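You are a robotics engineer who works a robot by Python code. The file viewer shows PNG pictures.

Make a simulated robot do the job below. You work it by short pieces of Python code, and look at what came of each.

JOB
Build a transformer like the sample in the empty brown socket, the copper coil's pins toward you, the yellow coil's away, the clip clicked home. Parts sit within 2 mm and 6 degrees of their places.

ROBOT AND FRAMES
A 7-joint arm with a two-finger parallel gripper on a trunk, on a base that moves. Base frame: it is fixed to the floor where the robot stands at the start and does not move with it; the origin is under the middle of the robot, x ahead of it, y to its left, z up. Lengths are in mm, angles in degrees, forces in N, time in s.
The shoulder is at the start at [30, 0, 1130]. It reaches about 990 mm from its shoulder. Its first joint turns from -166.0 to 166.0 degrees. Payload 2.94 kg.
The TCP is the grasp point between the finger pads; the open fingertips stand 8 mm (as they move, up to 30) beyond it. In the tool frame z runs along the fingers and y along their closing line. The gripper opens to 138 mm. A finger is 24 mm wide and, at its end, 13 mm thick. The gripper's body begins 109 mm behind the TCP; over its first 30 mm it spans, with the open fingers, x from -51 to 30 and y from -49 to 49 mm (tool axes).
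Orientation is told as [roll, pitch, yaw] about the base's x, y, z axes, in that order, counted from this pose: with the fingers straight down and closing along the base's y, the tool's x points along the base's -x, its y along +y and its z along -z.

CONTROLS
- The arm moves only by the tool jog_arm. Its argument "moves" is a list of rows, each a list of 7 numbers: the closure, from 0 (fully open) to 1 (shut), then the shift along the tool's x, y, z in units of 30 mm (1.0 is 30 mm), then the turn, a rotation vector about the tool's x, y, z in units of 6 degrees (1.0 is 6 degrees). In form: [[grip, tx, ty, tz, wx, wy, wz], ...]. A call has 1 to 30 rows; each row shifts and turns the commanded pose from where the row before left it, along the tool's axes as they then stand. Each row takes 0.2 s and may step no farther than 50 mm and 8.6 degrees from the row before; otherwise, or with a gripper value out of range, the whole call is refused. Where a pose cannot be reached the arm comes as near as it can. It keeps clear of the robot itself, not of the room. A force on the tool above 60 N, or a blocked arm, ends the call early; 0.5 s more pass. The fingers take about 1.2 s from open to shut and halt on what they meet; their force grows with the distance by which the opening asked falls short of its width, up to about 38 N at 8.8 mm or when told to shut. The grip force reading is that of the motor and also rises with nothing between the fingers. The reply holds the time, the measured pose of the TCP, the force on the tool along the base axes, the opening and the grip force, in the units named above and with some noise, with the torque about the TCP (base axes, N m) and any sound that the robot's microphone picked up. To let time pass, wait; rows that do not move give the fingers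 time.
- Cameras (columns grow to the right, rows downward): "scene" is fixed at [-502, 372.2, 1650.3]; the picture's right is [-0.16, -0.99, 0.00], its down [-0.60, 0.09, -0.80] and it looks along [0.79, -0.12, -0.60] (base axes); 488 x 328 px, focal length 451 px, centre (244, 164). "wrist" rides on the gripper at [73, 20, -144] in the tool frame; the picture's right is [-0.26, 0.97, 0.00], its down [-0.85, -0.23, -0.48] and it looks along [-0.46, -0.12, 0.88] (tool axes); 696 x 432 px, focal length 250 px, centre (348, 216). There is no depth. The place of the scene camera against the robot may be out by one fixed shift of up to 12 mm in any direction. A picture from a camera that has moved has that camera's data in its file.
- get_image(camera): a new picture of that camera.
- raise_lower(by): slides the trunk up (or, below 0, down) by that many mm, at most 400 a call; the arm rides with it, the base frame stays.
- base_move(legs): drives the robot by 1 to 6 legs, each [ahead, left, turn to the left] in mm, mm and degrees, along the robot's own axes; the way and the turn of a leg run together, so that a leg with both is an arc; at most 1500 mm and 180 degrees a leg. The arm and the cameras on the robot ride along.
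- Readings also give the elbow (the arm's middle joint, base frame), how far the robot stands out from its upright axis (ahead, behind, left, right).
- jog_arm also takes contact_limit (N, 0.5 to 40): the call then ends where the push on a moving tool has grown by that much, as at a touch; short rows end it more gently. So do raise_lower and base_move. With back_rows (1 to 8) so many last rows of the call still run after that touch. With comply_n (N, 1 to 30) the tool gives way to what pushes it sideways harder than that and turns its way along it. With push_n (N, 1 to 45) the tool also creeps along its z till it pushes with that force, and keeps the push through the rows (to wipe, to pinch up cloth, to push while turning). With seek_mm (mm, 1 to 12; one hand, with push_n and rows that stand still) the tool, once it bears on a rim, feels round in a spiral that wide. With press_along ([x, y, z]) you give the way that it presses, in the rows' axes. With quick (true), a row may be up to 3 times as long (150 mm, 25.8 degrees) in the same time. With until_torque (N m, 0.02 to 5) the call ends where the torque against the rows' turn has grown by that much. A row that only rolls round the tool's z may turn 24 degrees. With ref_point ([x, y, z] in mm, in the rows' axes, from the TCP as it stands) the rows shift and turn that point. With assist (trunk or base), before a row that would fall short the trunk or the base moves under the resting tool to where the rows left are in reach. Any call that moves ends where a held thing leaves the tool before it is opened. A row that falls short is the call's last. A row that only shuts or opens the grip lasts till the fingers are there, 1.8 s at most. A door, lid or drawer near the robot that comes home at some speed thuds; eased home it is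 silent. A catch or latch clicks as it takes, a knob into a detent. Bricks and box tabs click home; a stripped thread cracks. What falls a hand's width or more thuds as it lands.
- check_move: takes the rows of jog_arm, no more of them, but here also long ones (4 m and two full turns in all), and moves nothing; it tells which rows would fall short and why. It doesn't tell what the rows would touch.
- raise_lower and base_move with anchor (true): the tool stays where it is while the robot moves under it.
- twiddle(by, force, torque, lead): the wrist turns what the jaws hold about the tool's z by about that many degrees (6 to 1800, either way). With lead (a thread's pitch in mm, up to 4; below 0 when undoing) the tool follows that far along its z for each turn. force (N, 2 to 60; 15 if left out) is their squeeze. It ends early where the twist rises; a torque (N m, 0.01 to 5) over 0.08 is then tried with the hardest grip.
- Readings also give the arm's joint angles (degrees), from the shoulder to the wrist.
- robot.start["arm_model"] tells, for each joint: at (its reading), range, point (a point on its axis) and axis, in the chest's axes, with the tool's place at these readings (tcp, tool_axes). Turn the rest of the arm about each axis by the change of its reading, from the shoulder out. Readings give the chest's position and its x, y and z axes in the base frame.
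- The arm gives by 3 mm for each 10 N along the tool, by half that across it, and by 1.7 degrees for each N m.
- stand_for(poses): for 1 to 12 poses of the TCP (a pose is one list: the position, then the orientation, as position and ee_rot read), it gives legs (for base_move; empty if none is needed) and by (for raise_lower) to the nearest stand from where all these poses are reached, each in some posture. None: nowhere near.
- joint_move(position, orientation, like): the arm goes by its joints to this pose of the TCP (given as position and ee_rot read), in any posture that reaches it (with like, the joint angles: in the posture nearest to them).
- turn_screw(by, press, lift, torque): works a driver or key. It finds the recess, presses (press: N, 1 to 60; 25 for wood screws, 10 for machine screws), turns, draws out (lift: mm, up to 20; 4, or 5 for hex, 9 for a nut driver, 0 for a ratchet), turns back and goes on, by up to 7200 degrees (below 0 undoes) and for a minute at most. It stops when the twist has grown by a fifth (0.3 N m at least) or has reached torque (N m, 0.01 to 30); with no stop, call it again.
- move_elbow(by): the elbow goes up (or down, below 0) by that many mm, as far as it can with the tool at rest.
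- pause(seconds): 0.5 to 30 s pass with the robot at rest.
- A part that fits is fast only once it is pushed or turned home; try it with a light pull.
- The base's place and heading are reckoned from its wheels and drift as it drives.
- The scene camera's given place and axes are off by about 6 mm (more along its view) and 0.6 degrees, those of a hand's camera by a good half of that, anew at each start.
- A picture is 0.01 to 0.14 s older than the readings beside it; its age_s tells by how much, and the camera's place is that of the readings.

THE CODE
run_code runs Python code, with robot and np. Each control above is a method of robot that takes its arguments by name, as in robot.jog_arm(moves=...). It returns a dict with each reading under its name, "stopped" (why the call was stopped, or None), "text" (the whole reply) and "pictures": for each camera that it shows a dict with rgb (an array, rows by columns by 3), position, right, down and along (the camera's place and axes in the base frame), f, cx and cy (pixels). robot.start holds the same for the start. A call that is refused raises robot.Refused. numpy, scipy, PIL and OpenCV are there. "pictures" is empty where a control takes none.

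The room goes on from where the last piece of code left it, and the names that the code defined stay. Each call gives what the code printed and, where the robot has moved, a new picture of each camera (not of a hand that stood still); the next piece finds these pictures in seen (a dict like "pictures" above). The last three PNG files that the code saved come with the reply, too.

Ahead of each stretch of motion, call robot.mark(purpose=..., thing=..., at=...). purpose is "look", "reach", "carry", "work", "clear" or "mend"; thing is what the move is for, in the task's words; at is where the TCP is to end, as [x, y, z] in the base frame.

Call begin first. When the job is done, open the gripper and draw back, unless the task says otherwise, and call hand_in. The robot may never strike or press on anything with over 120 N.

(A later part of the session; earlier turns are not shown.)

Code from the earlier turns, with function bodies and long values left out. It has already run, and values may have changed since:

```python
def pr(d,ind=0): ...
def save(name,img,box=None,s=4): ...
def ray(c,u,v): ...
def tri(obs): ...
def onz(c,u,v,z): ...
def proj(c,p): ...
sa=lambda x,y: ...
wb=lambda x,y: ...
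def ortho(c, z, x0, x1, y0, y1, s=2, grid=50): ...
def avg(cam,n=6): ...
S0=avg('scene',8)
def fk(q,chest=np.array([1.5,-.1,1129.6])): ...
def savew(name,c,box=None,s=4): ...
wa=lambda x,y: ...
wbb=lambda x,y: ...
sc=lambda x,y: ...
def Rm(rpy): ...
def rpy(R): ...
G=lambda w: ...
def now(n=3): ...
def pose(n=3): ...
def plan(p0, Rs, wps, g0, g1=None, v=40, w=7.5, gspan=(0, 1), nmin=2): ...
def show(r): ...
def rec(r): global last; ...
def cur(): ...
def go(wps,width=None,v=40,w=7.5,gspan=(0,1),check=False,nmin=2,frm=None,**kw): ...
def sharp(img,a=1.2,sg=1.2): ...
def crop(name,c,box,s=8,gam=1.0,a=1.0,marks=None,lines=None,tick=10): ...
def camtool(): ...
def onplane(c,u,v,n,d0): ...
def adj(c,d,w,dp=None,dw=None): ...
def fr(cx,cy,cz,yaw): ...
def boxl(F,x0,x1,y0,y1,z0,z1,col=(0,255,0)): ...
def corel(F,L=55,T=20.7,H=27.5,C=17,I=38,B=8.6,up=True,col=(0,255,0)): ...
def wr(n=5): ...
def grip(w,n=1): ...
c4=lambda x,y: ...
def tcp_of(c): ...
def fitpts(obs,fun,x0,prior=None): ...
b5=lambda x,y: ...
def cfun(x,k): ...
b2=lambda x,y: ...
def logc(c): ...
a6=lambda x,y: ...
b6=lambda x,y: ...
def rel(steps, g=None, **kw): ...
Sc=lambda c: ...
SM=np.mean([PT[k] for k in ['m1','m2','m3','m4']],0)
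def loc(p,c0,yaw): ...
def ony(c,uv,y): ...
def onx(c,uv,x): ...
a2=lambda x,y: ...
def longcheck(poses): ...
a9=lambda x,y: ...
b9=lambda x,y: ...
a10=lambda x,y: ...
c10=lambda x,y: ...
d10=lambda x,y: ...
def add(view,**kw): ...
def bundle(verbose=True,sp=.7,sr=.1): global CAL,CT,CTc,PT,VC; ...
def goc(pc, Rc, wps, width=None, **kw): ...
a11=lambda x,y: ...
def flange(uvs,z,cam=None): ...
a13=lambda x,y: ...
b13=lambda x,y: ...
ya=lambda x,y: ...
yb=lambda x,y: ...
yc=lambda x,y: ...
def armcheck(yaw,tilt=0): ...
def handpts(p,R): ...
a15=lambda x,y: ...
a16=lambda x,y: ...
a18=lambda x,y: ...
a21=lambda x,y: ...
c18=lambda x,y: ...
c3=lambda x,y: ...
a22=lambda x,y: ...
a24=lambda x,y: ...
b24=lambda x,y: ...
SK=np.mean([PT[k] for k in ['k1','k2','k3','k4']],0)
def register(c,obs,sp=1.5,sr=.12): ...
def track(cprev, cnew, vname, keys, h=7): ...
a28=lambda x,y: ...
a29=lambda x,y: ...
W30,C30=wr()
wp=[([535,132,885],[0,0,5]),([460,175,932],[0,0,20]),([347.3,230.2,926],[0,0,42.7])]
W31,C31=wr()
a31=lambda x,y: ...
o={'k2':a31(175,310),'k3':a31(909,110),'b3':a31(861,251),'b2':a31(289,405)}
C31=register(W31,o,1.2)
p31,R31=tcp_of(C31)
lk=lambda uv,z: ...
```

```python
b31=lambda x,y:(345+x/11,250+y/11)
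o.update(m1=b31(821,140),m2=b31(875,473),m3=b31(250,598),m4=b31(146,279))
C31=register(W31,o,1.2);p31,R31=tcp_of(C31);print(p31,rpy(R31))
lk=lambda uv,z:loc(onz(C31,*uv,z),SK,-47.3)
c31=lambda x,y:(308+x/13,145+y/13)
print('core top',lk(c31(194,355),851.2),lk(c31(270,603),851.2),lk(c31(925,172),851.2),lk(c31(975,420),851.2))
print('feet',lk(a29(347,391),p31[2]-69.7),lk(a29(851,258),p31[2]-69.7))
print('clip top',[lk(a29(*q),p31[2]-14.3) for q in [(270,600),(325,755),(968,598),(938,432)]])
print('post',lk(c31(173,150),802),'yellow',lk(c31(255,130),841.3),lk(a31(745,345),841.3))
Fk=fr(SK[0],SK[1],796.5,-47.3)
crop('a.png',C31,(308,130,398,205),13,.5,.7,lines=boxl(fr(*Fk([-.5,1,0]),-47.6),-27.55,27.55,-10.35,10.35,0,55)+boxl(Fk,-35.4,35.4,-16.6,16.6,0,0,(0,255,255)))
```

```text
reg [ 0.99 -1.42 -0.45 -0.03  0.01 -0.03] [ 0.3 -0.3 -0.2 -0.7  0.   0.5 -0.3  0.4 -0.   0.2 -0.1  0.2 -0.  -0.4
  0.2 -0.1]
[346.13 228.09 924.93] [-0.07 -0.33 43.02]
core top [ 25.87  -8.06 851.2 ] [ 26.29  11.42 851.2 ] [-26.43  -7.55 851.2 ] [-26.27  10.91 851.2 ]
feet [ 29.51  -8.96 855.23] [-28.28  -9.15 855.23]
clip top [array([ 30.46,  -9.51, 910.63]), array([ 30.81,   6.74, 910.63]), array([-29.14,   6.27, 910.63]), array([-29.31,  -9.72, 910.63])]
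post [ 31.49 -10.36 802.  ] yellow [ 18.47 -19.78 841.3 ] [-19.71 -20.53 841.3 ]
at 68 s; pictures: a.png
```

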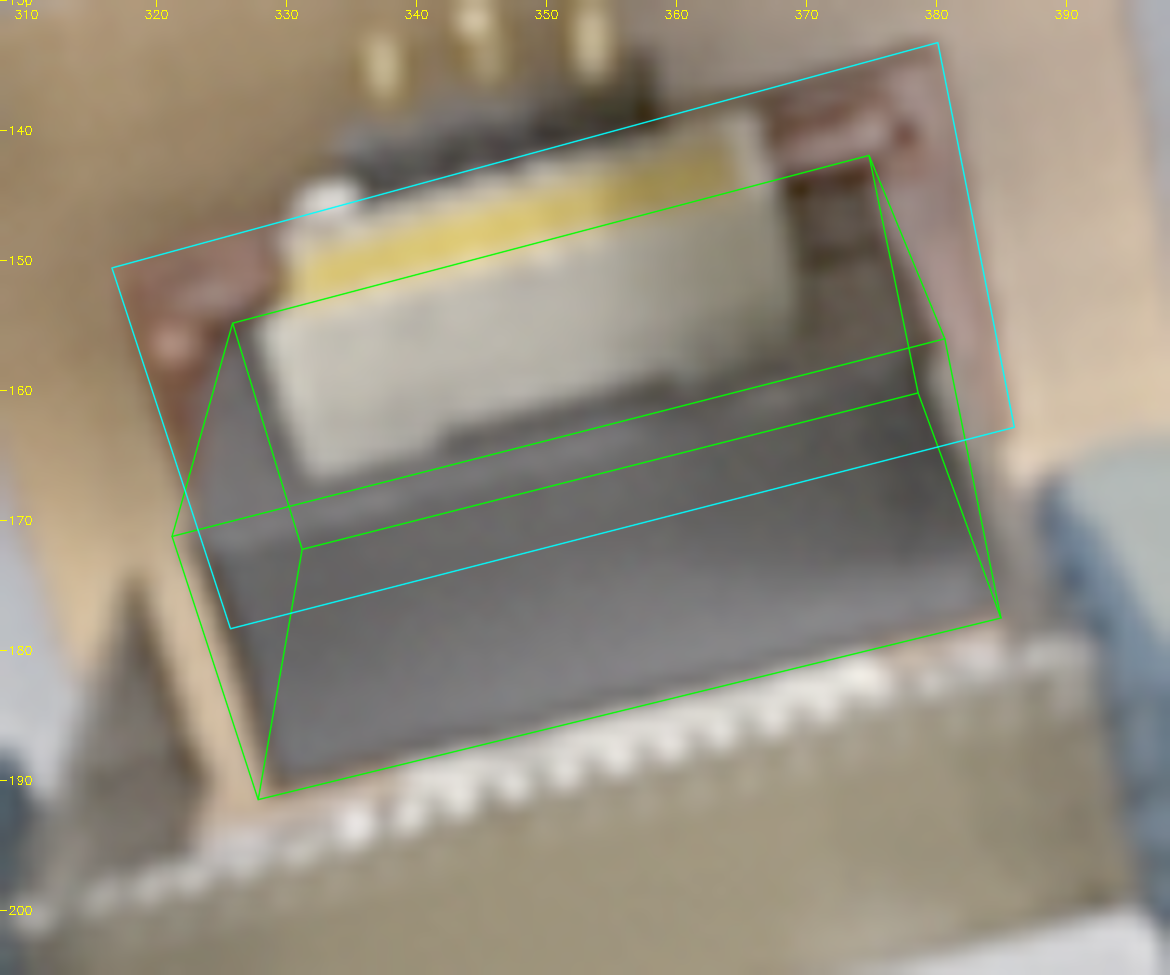

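```python
steps=[[.3,1.6,-1,-.25],[.07,.5,-1.2,-.1],[0,0,-1.5],[0,0,-1.5],[0,0,-2],[0,0,-3],[0,0,-4],[0,0,-5],[0,0,-5],[0,0,-5],[0,0,-5],[0,0,-5],[0,0,-4],[0,0,-3],[0,0,-2.5],[0,0,-2],[0,0,-1.5],[0,0,-1.5],[0,0,-1.5],[0,0,-1.5],[0,0,-1],[0,0,-1],[0,0,-1],[0,0,-1]]
print(np.sum([s[2] for s in steps]))
r=rel(steps,contact_limit=6)
W32,C32=wr();logc(W32);print(tcp_of(C32)[0])
crop('a.png',C32,(275,105,425,245),8,.6,.6)
```

```text
-60.7
stopped stopped in row 24: the force on the tool changed by as much as was asked; the commanded pose now lies on the row's line, as far along as the tool got
t: 73.2
position: [346.1, 230.2, 868.1]
ee_rot: [-0.1, -0.2, 42.5]
force: [0.5, -0.7, -0.3]
wrist_torque: [-0.07, 0.07, 0.02]
width: 60.1
finger_force: 37.1
joint angles: [15.7, 18.9, 2.7, 142.1, -2.8, 18.9, -11.3]
joints allow a turn about the tool's z of: [250.0, -220.0]
trunk travel left (down, up): [-350.0, 104.0]
chest position: [66.0, 69.7, 1130.2]
heard: snap
stopped in row 24: the force on the tool changed by as much as was asked; the commanded pose now lies on the row's line, as far along as the tool got
[344.76 229.4  866.82]
at 73 s; pictures: scene, wrist, a.png
```

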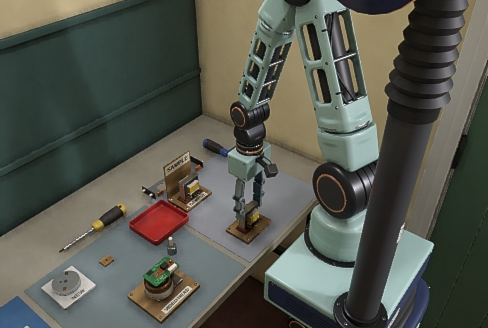

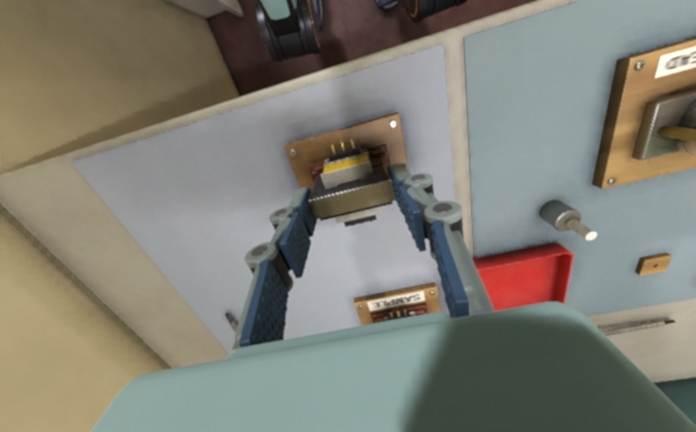

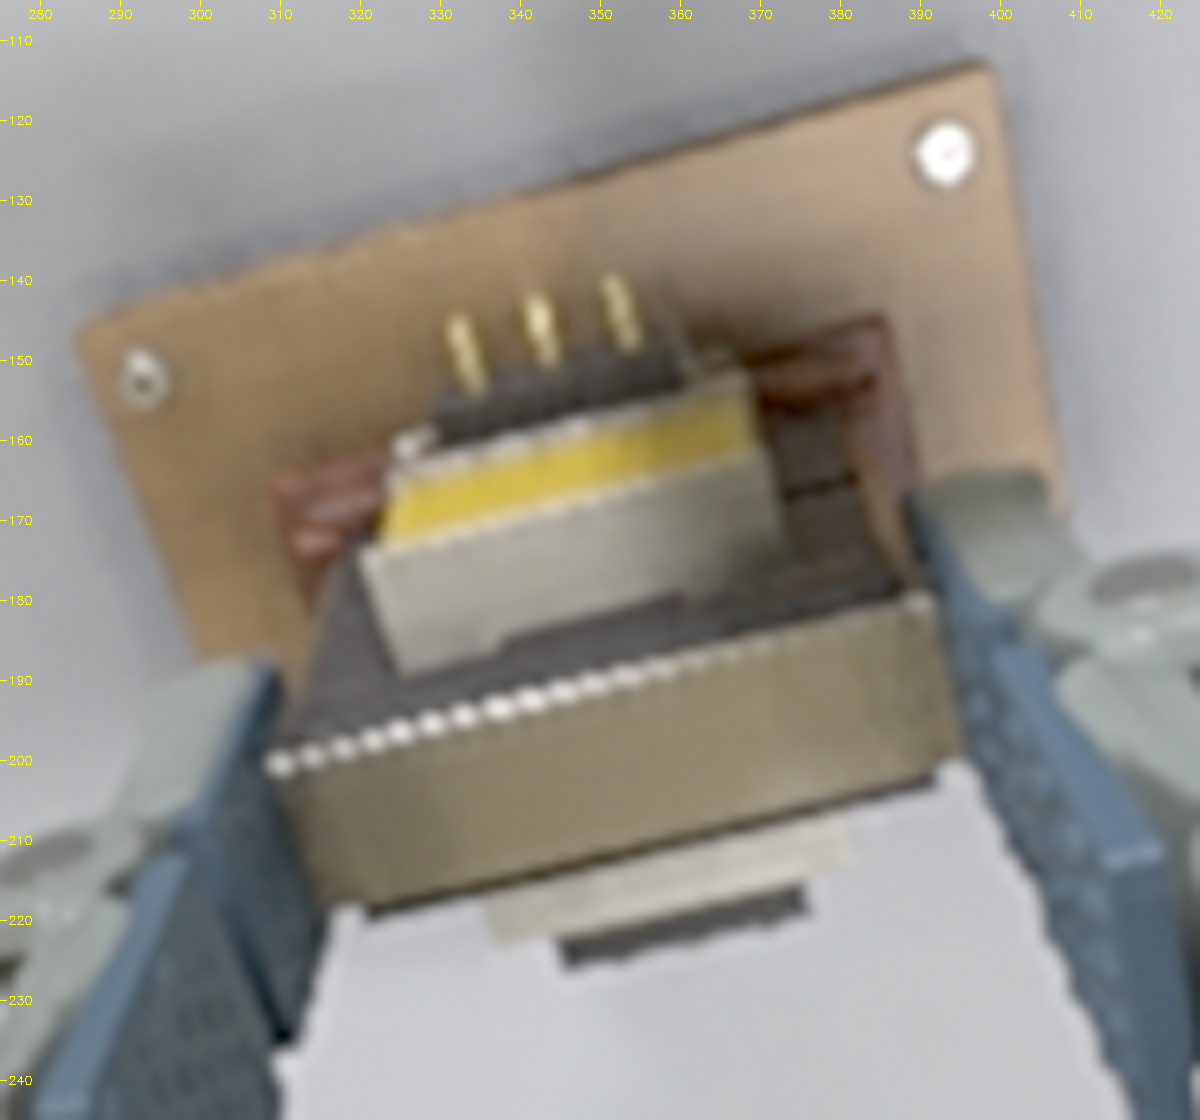

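```python
robot.mark(purpose="work",thing="clip",at=[346.1,230.2,867])
r=rel([[0,0,-1]]*7,contact_limit=15)
r=rel([[0,0,.7]]*5+[[0,0,0]]*3,contact_limit=5)
W33,C33=wr()
crop('a.png',C33,(275,105,425,245),8,.6,.6)
```

```text
stopped stopped in row 6: the force on the tool changed by as much as was asked; the commanded pose now lies on the row's line, as far along as the tool got
t: 75.0
position: [346.1, 230.1, 868.1]
ee_rot: [-0.1, -0.2, 42.5]
force: [0.7, 0.4, 0.0]
wrist_torque: [-0.07, 0.04, -0.02]
width: 60.1
finger_force: 36.6
joint angles: [15.7, 18.8, 2.7, 142.2, -2.7, 18.8, -11.3]
joints allow a turn about the tool's z of: [250.0, -220.0]
trunk travel left (down, up): [-350.0, 104.0]
chest position: [66.0, 69.8, 1130.2]
stopped in row 6: the force on the tool changed by as much as was asked; the commanded pose now lies on the row's line, as far along as the tool got
stopped stopped in row 4: the force on the tool changed by as much as was asked; the commanded pose now lies on the row's line, as far along as the tool got
t: 76.3
position: [346.1, 230.1, 868.1]
ee_rot: [-0.1, -0.2, 42.5]
force: [0.0, 0.2, 0.2]
wrist_torque: [-0.03, 0.03, -0.02]
width: 60.1
finger_force: 37.6
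joint angles: [15.7, 18.9, 2.7, 142.2, -2.7, 18.8, -11.3]
joints allow a turn about the tool's z of: [250.0, -220.0]
trunk travel left (down, up): [-350.0, 104.0]
chest position: [66.0, 69.7, 1130.4]
stopped in row 4: the force on the tool changed by as much as was asked; the commanded pose now lies on the row's line, as far along as the tool got
at 76 s; pictures: scene, wrist, a.png
```

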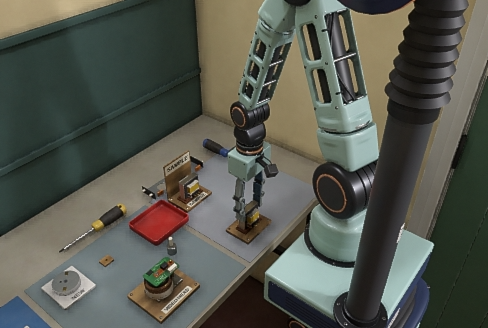

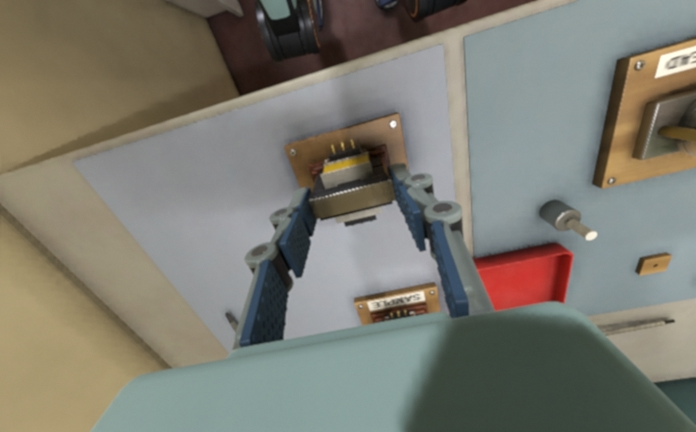

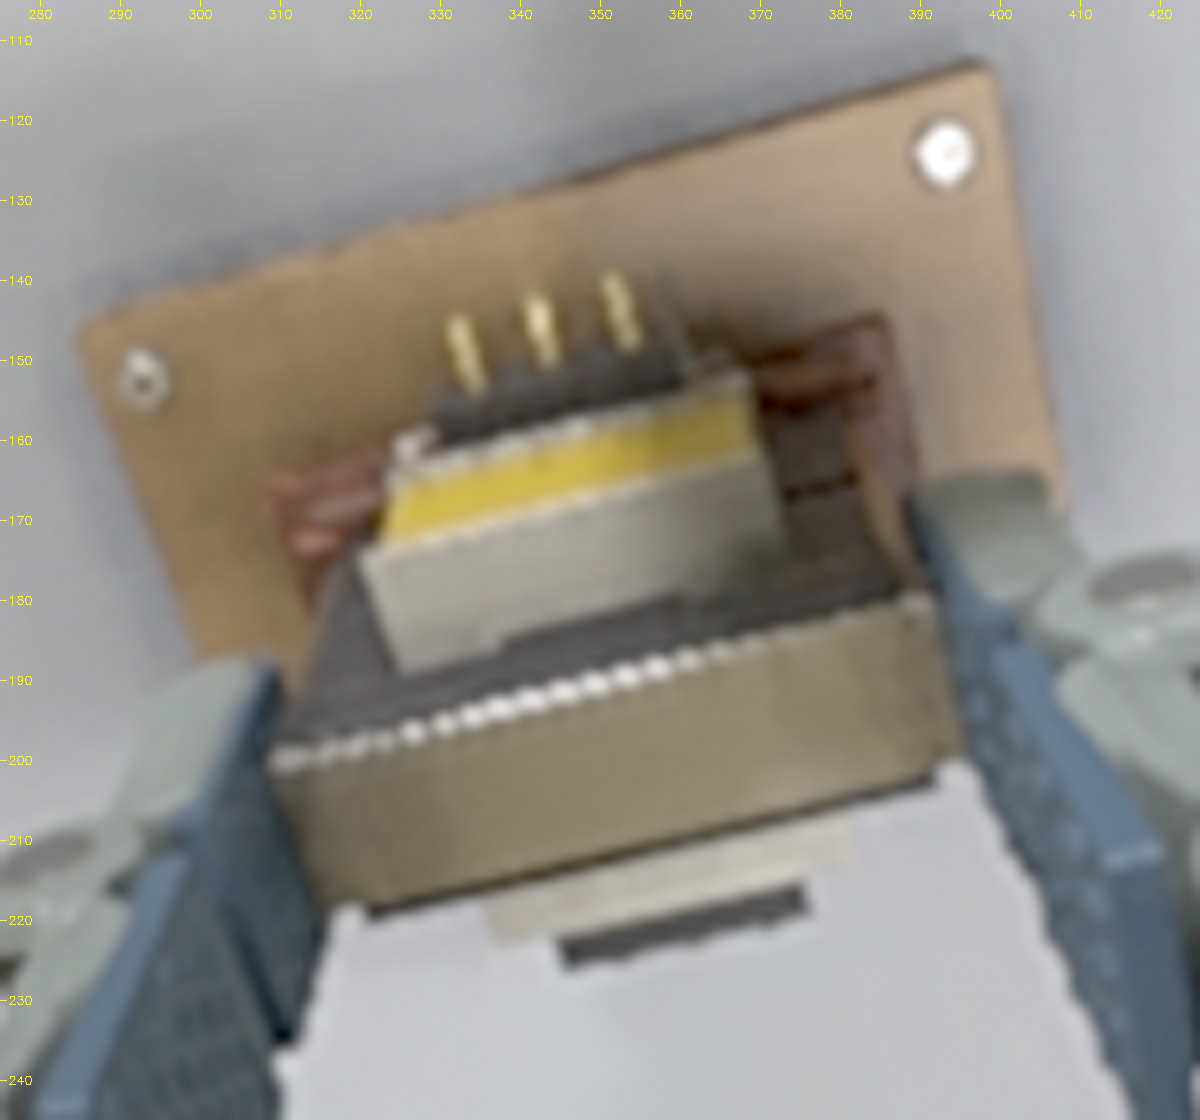

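```python
robot.mark(purpose="clear",thing="clip",at=[340,225,975])
r=grip(76)
W34,C34=wr()
r=go([([346,230,905],[0,0,42.6]),([340,225,975],[0,0,42.6])],138,v=28,gspan=(.3,1))
W35,C35=wr();S35=avg('scene',6)
crop('a.png',C34,(275,105,425,245),8,.6,.6)
crop('b.png',C35,(300,75,440,295),5,.6,.6)
crop('c.png',Sc(S35),(140,125,300,275),7,.7,.2)
```

```text
stopped None
t: 77.0
position: [346.1, 230.1, 868.2]
ee_rot: [-0.1, -0.2, 42.5]
force: [0.0, -0.7, -0.3]
mean force: [0.05, 0.52, 0.31]
wrist_torque: [0.02, 0.0, 0.02]
width: 75.6
finger_force: 0.0
joint angles: [15.6, 18.9, 2.7, 142.1, -2.8, 18.8, -11.3]
joints allow a turn about the tool's z of: [250.0, -220.0]
trunk travel left (down, up): [-350.0, 104.0]
chest position: [66.0, 69.7, 1130.3]
stopped None
t: 78.5
position: [339.9, 224.5, 974.3]
ee_rot: [0.1, -0.4, 42.9]
force: [-0.2, -0.1, 0.0]
wrist_torque: [0.02, 0.01, -0.01]
width: 138.0
finger_force: 0.0
joint angles: [17.4, -0.3, 3.7, 139.8, 0.4, 40.2, -15.2]
joints allow a turn about the tool's z of: [180.0, -150.0]
trunk travel left (down, up): [-350.0, 104.0]
chest position: [65.9, 69.7, 1130.3]
at 79 s; pictures: scene, wrist, a.png, b.png, c.png
```

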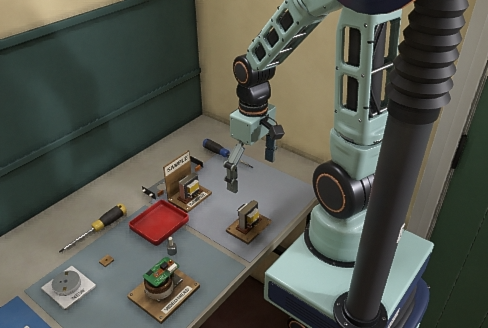

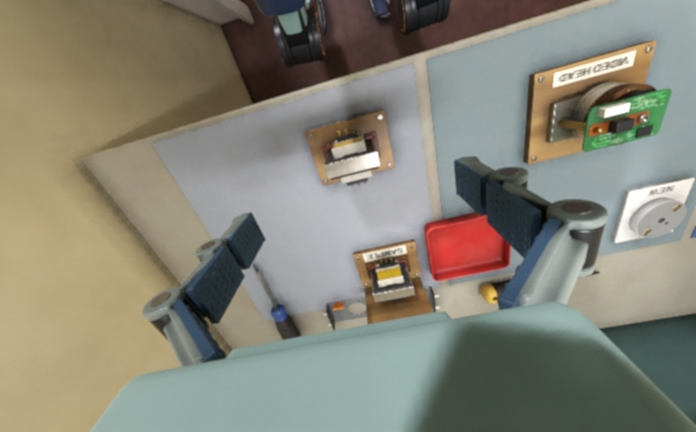

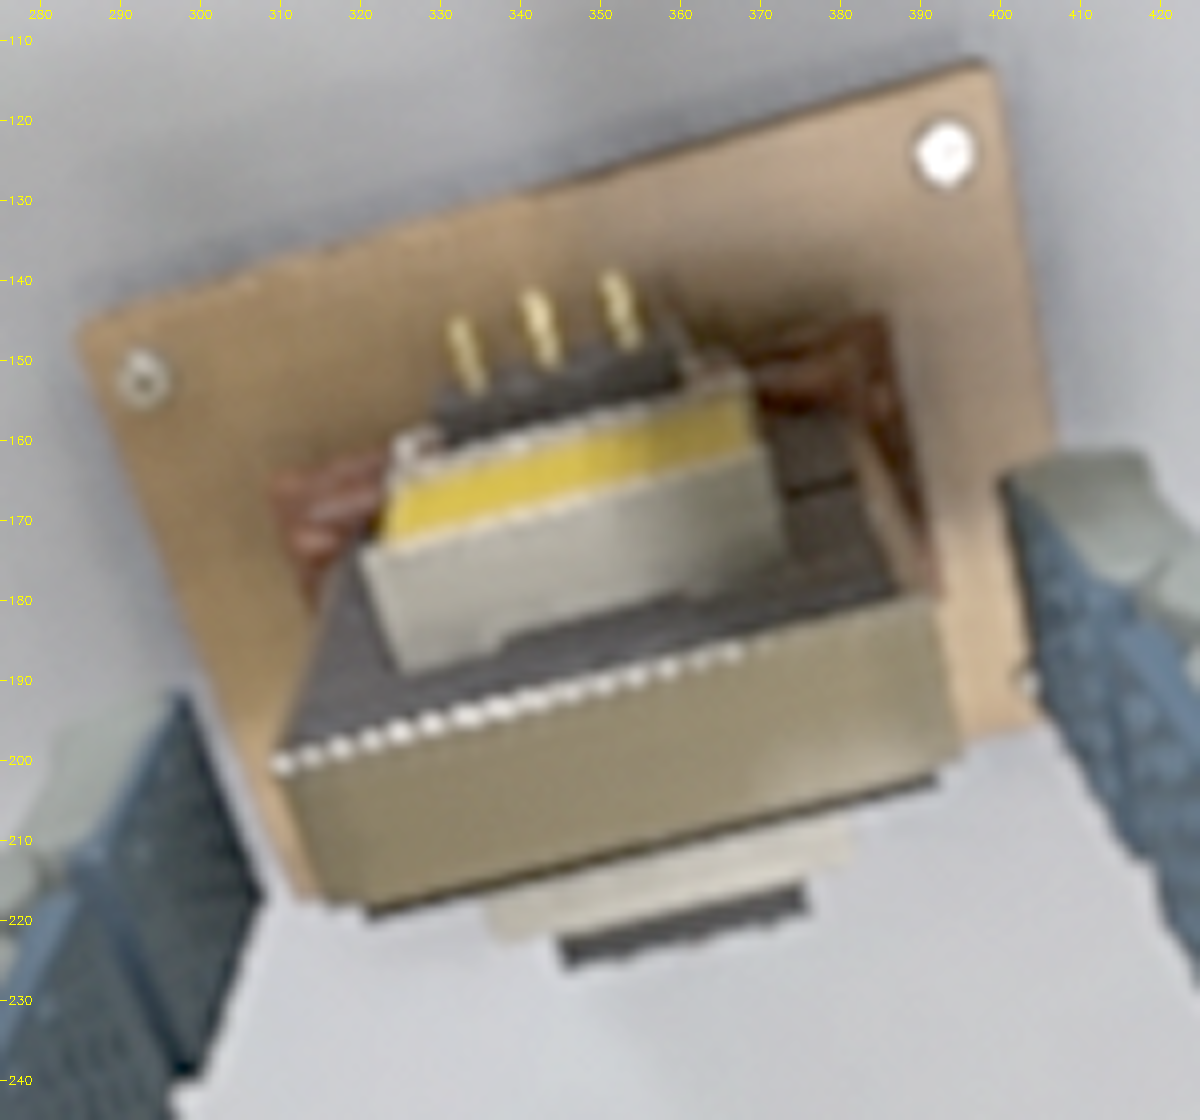

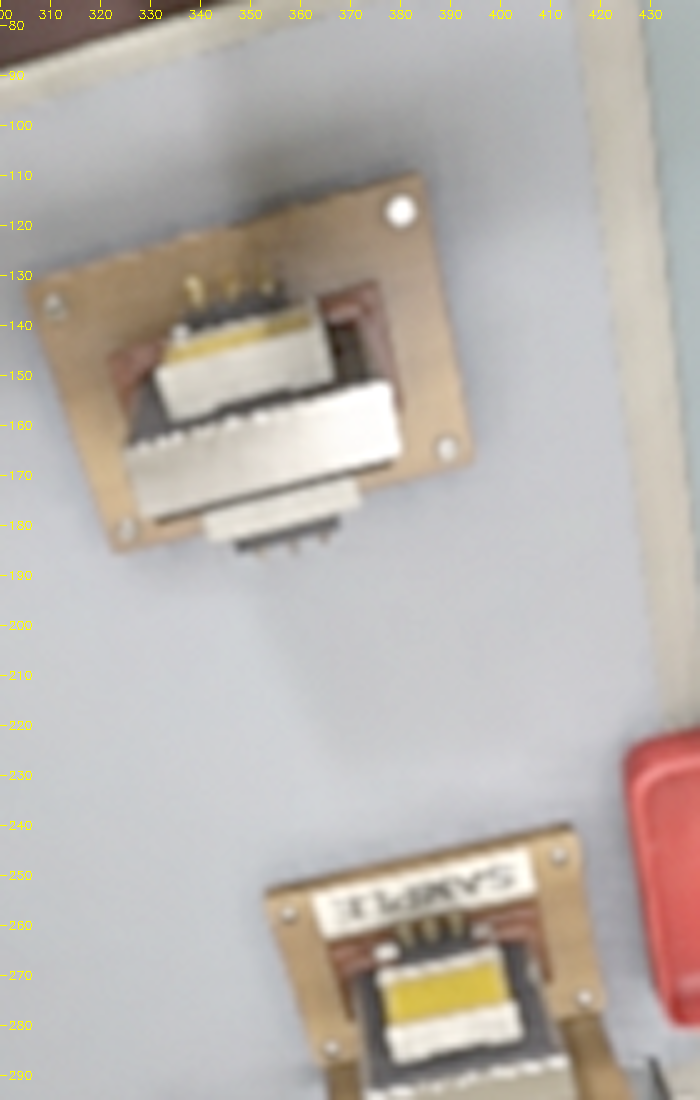

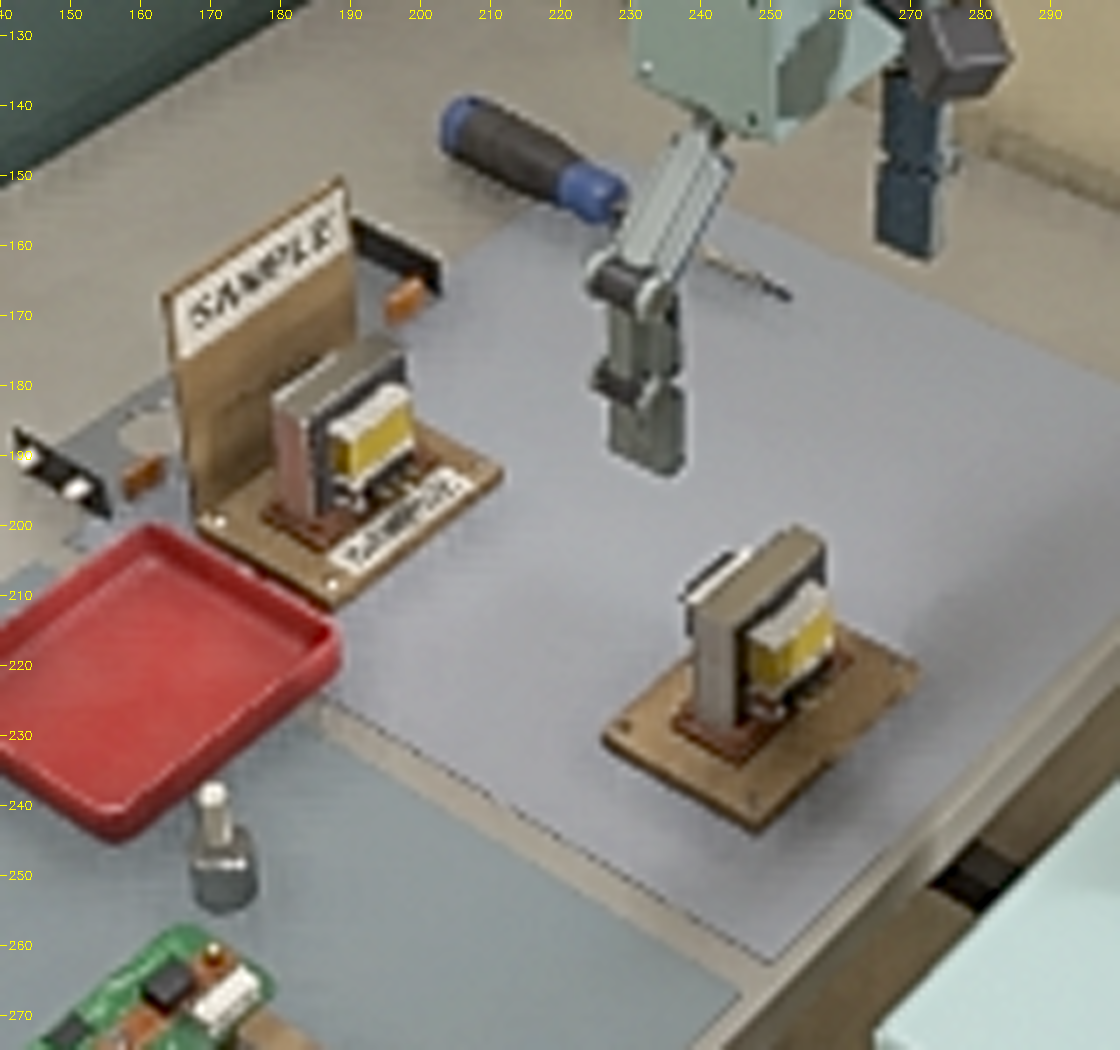

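```python
a34=lambda x,y:(275+x/8,105+y/8);b35=lambda x,y:(300+x/5,75+y/5)
C34=register(W34,{'k2':a34(145,380),'k3':a34(944,153),'b3':a34(888,312),'b2':a34(264,479),'k4':a34(1030,686)},1.2)
C35=register(W35,{'k2':b35(54,306),'k3':b35(401,210),'k4':b35(448,448),'k1':b35(126,529),'m1':b35(560,854),'m4':b35(289,914),'m2':b35(585,997),'m3':b35(331,1048)},1.2)
lk=lambda uv,z:loc(onz(C34,*uv,z),SK,-47.3)
def rep(n,q):
    q=np.array(q);e=q[0]+q[1]-q[2]-q[3];print(n,'centre',q.mean(0),'angle',round(np.degrees(np.arctan2(e[1],e[0])),1))
rep('clip',[lk(a34(*q),853) for q in [(269,762),(322,912),(968,755),(936,592)]])
rep('yellow',[lk(a34(*q),841.3) for q in [(357,552),(500,946),(856,860),(763,447)]])
print('upper core back edge',lk(a34(364,925),851.2),lk(a34(941,785),851.2))
print('copper mid pin',lk(a34(535,290),810),'sample pins',loc(PT['pin1'],SM,-47.5),loc(PT['pin3'],SM,-47.5))
print('clip top height',[loc(tri([(C34,*a34(*a)),(Sc(S35),140+b[0]/7,125+b[1]/7)])[0],SK,-47.3) for a,b in [((269,762),(826,541)),((936,592),(733,628))]])
d=np.abs(S35['rgb'].astype(int)-S0['rgb'].astype(int)).max(2).astype(np.uint8)
save('a.png',np.dstack([np.clip(d.astype(int)*3,0,255).astype(np.uint8)]*3),(0,100,330,328),3)
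```

```text
reg [ 1.63  0.7   1.09  0.01 -0.05  0.07] [-0.2 -0.3 -0.5 -0.   0.2  0.8  0.   0.8  0.6 -1. ]
reg [ 0.19 -0.28 -1.22 -0.02 -0.01 -0.07] [ 0.2  0.3 -0.1 -0.1 -0.2 -0.3  0.5 -0.2 -0.1  0.4  0.   0.  -0.2 -0.
  0.  -0. ]
clip centre [ -0.43   0.31 853.  ] angle -0.1
yellow centre [ -0.64   1.12 841.3 ] angle -0.2
upper core back edge [ 27.14  11.45 851.2 ] [-27.78  11.47 851.2 ]
copper mid pin [ -1.23 -32.08 810.  ] sample pins [ -7.23 -31.79 811.72] [  9.22 -30.12 810.04]
clip top height [array([ 28.76,  -8.15, 855.1 ]), array([-30.28,  -9.19, 856.06])]
at 79 s; pictures: a.png
```

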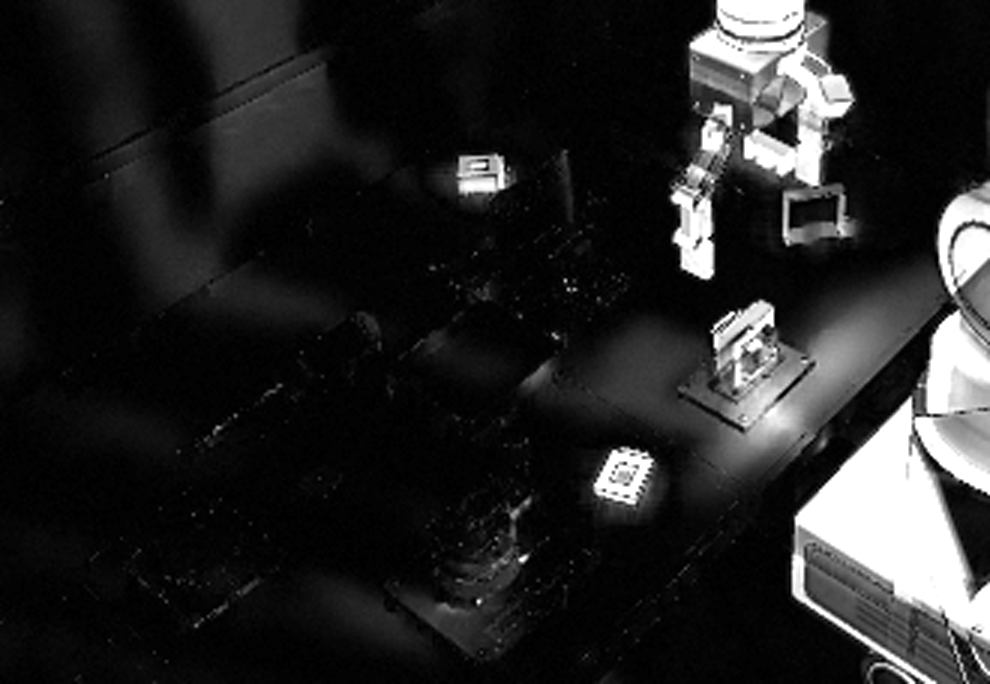

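Request:
hand_in()

```text
Handed in.
```

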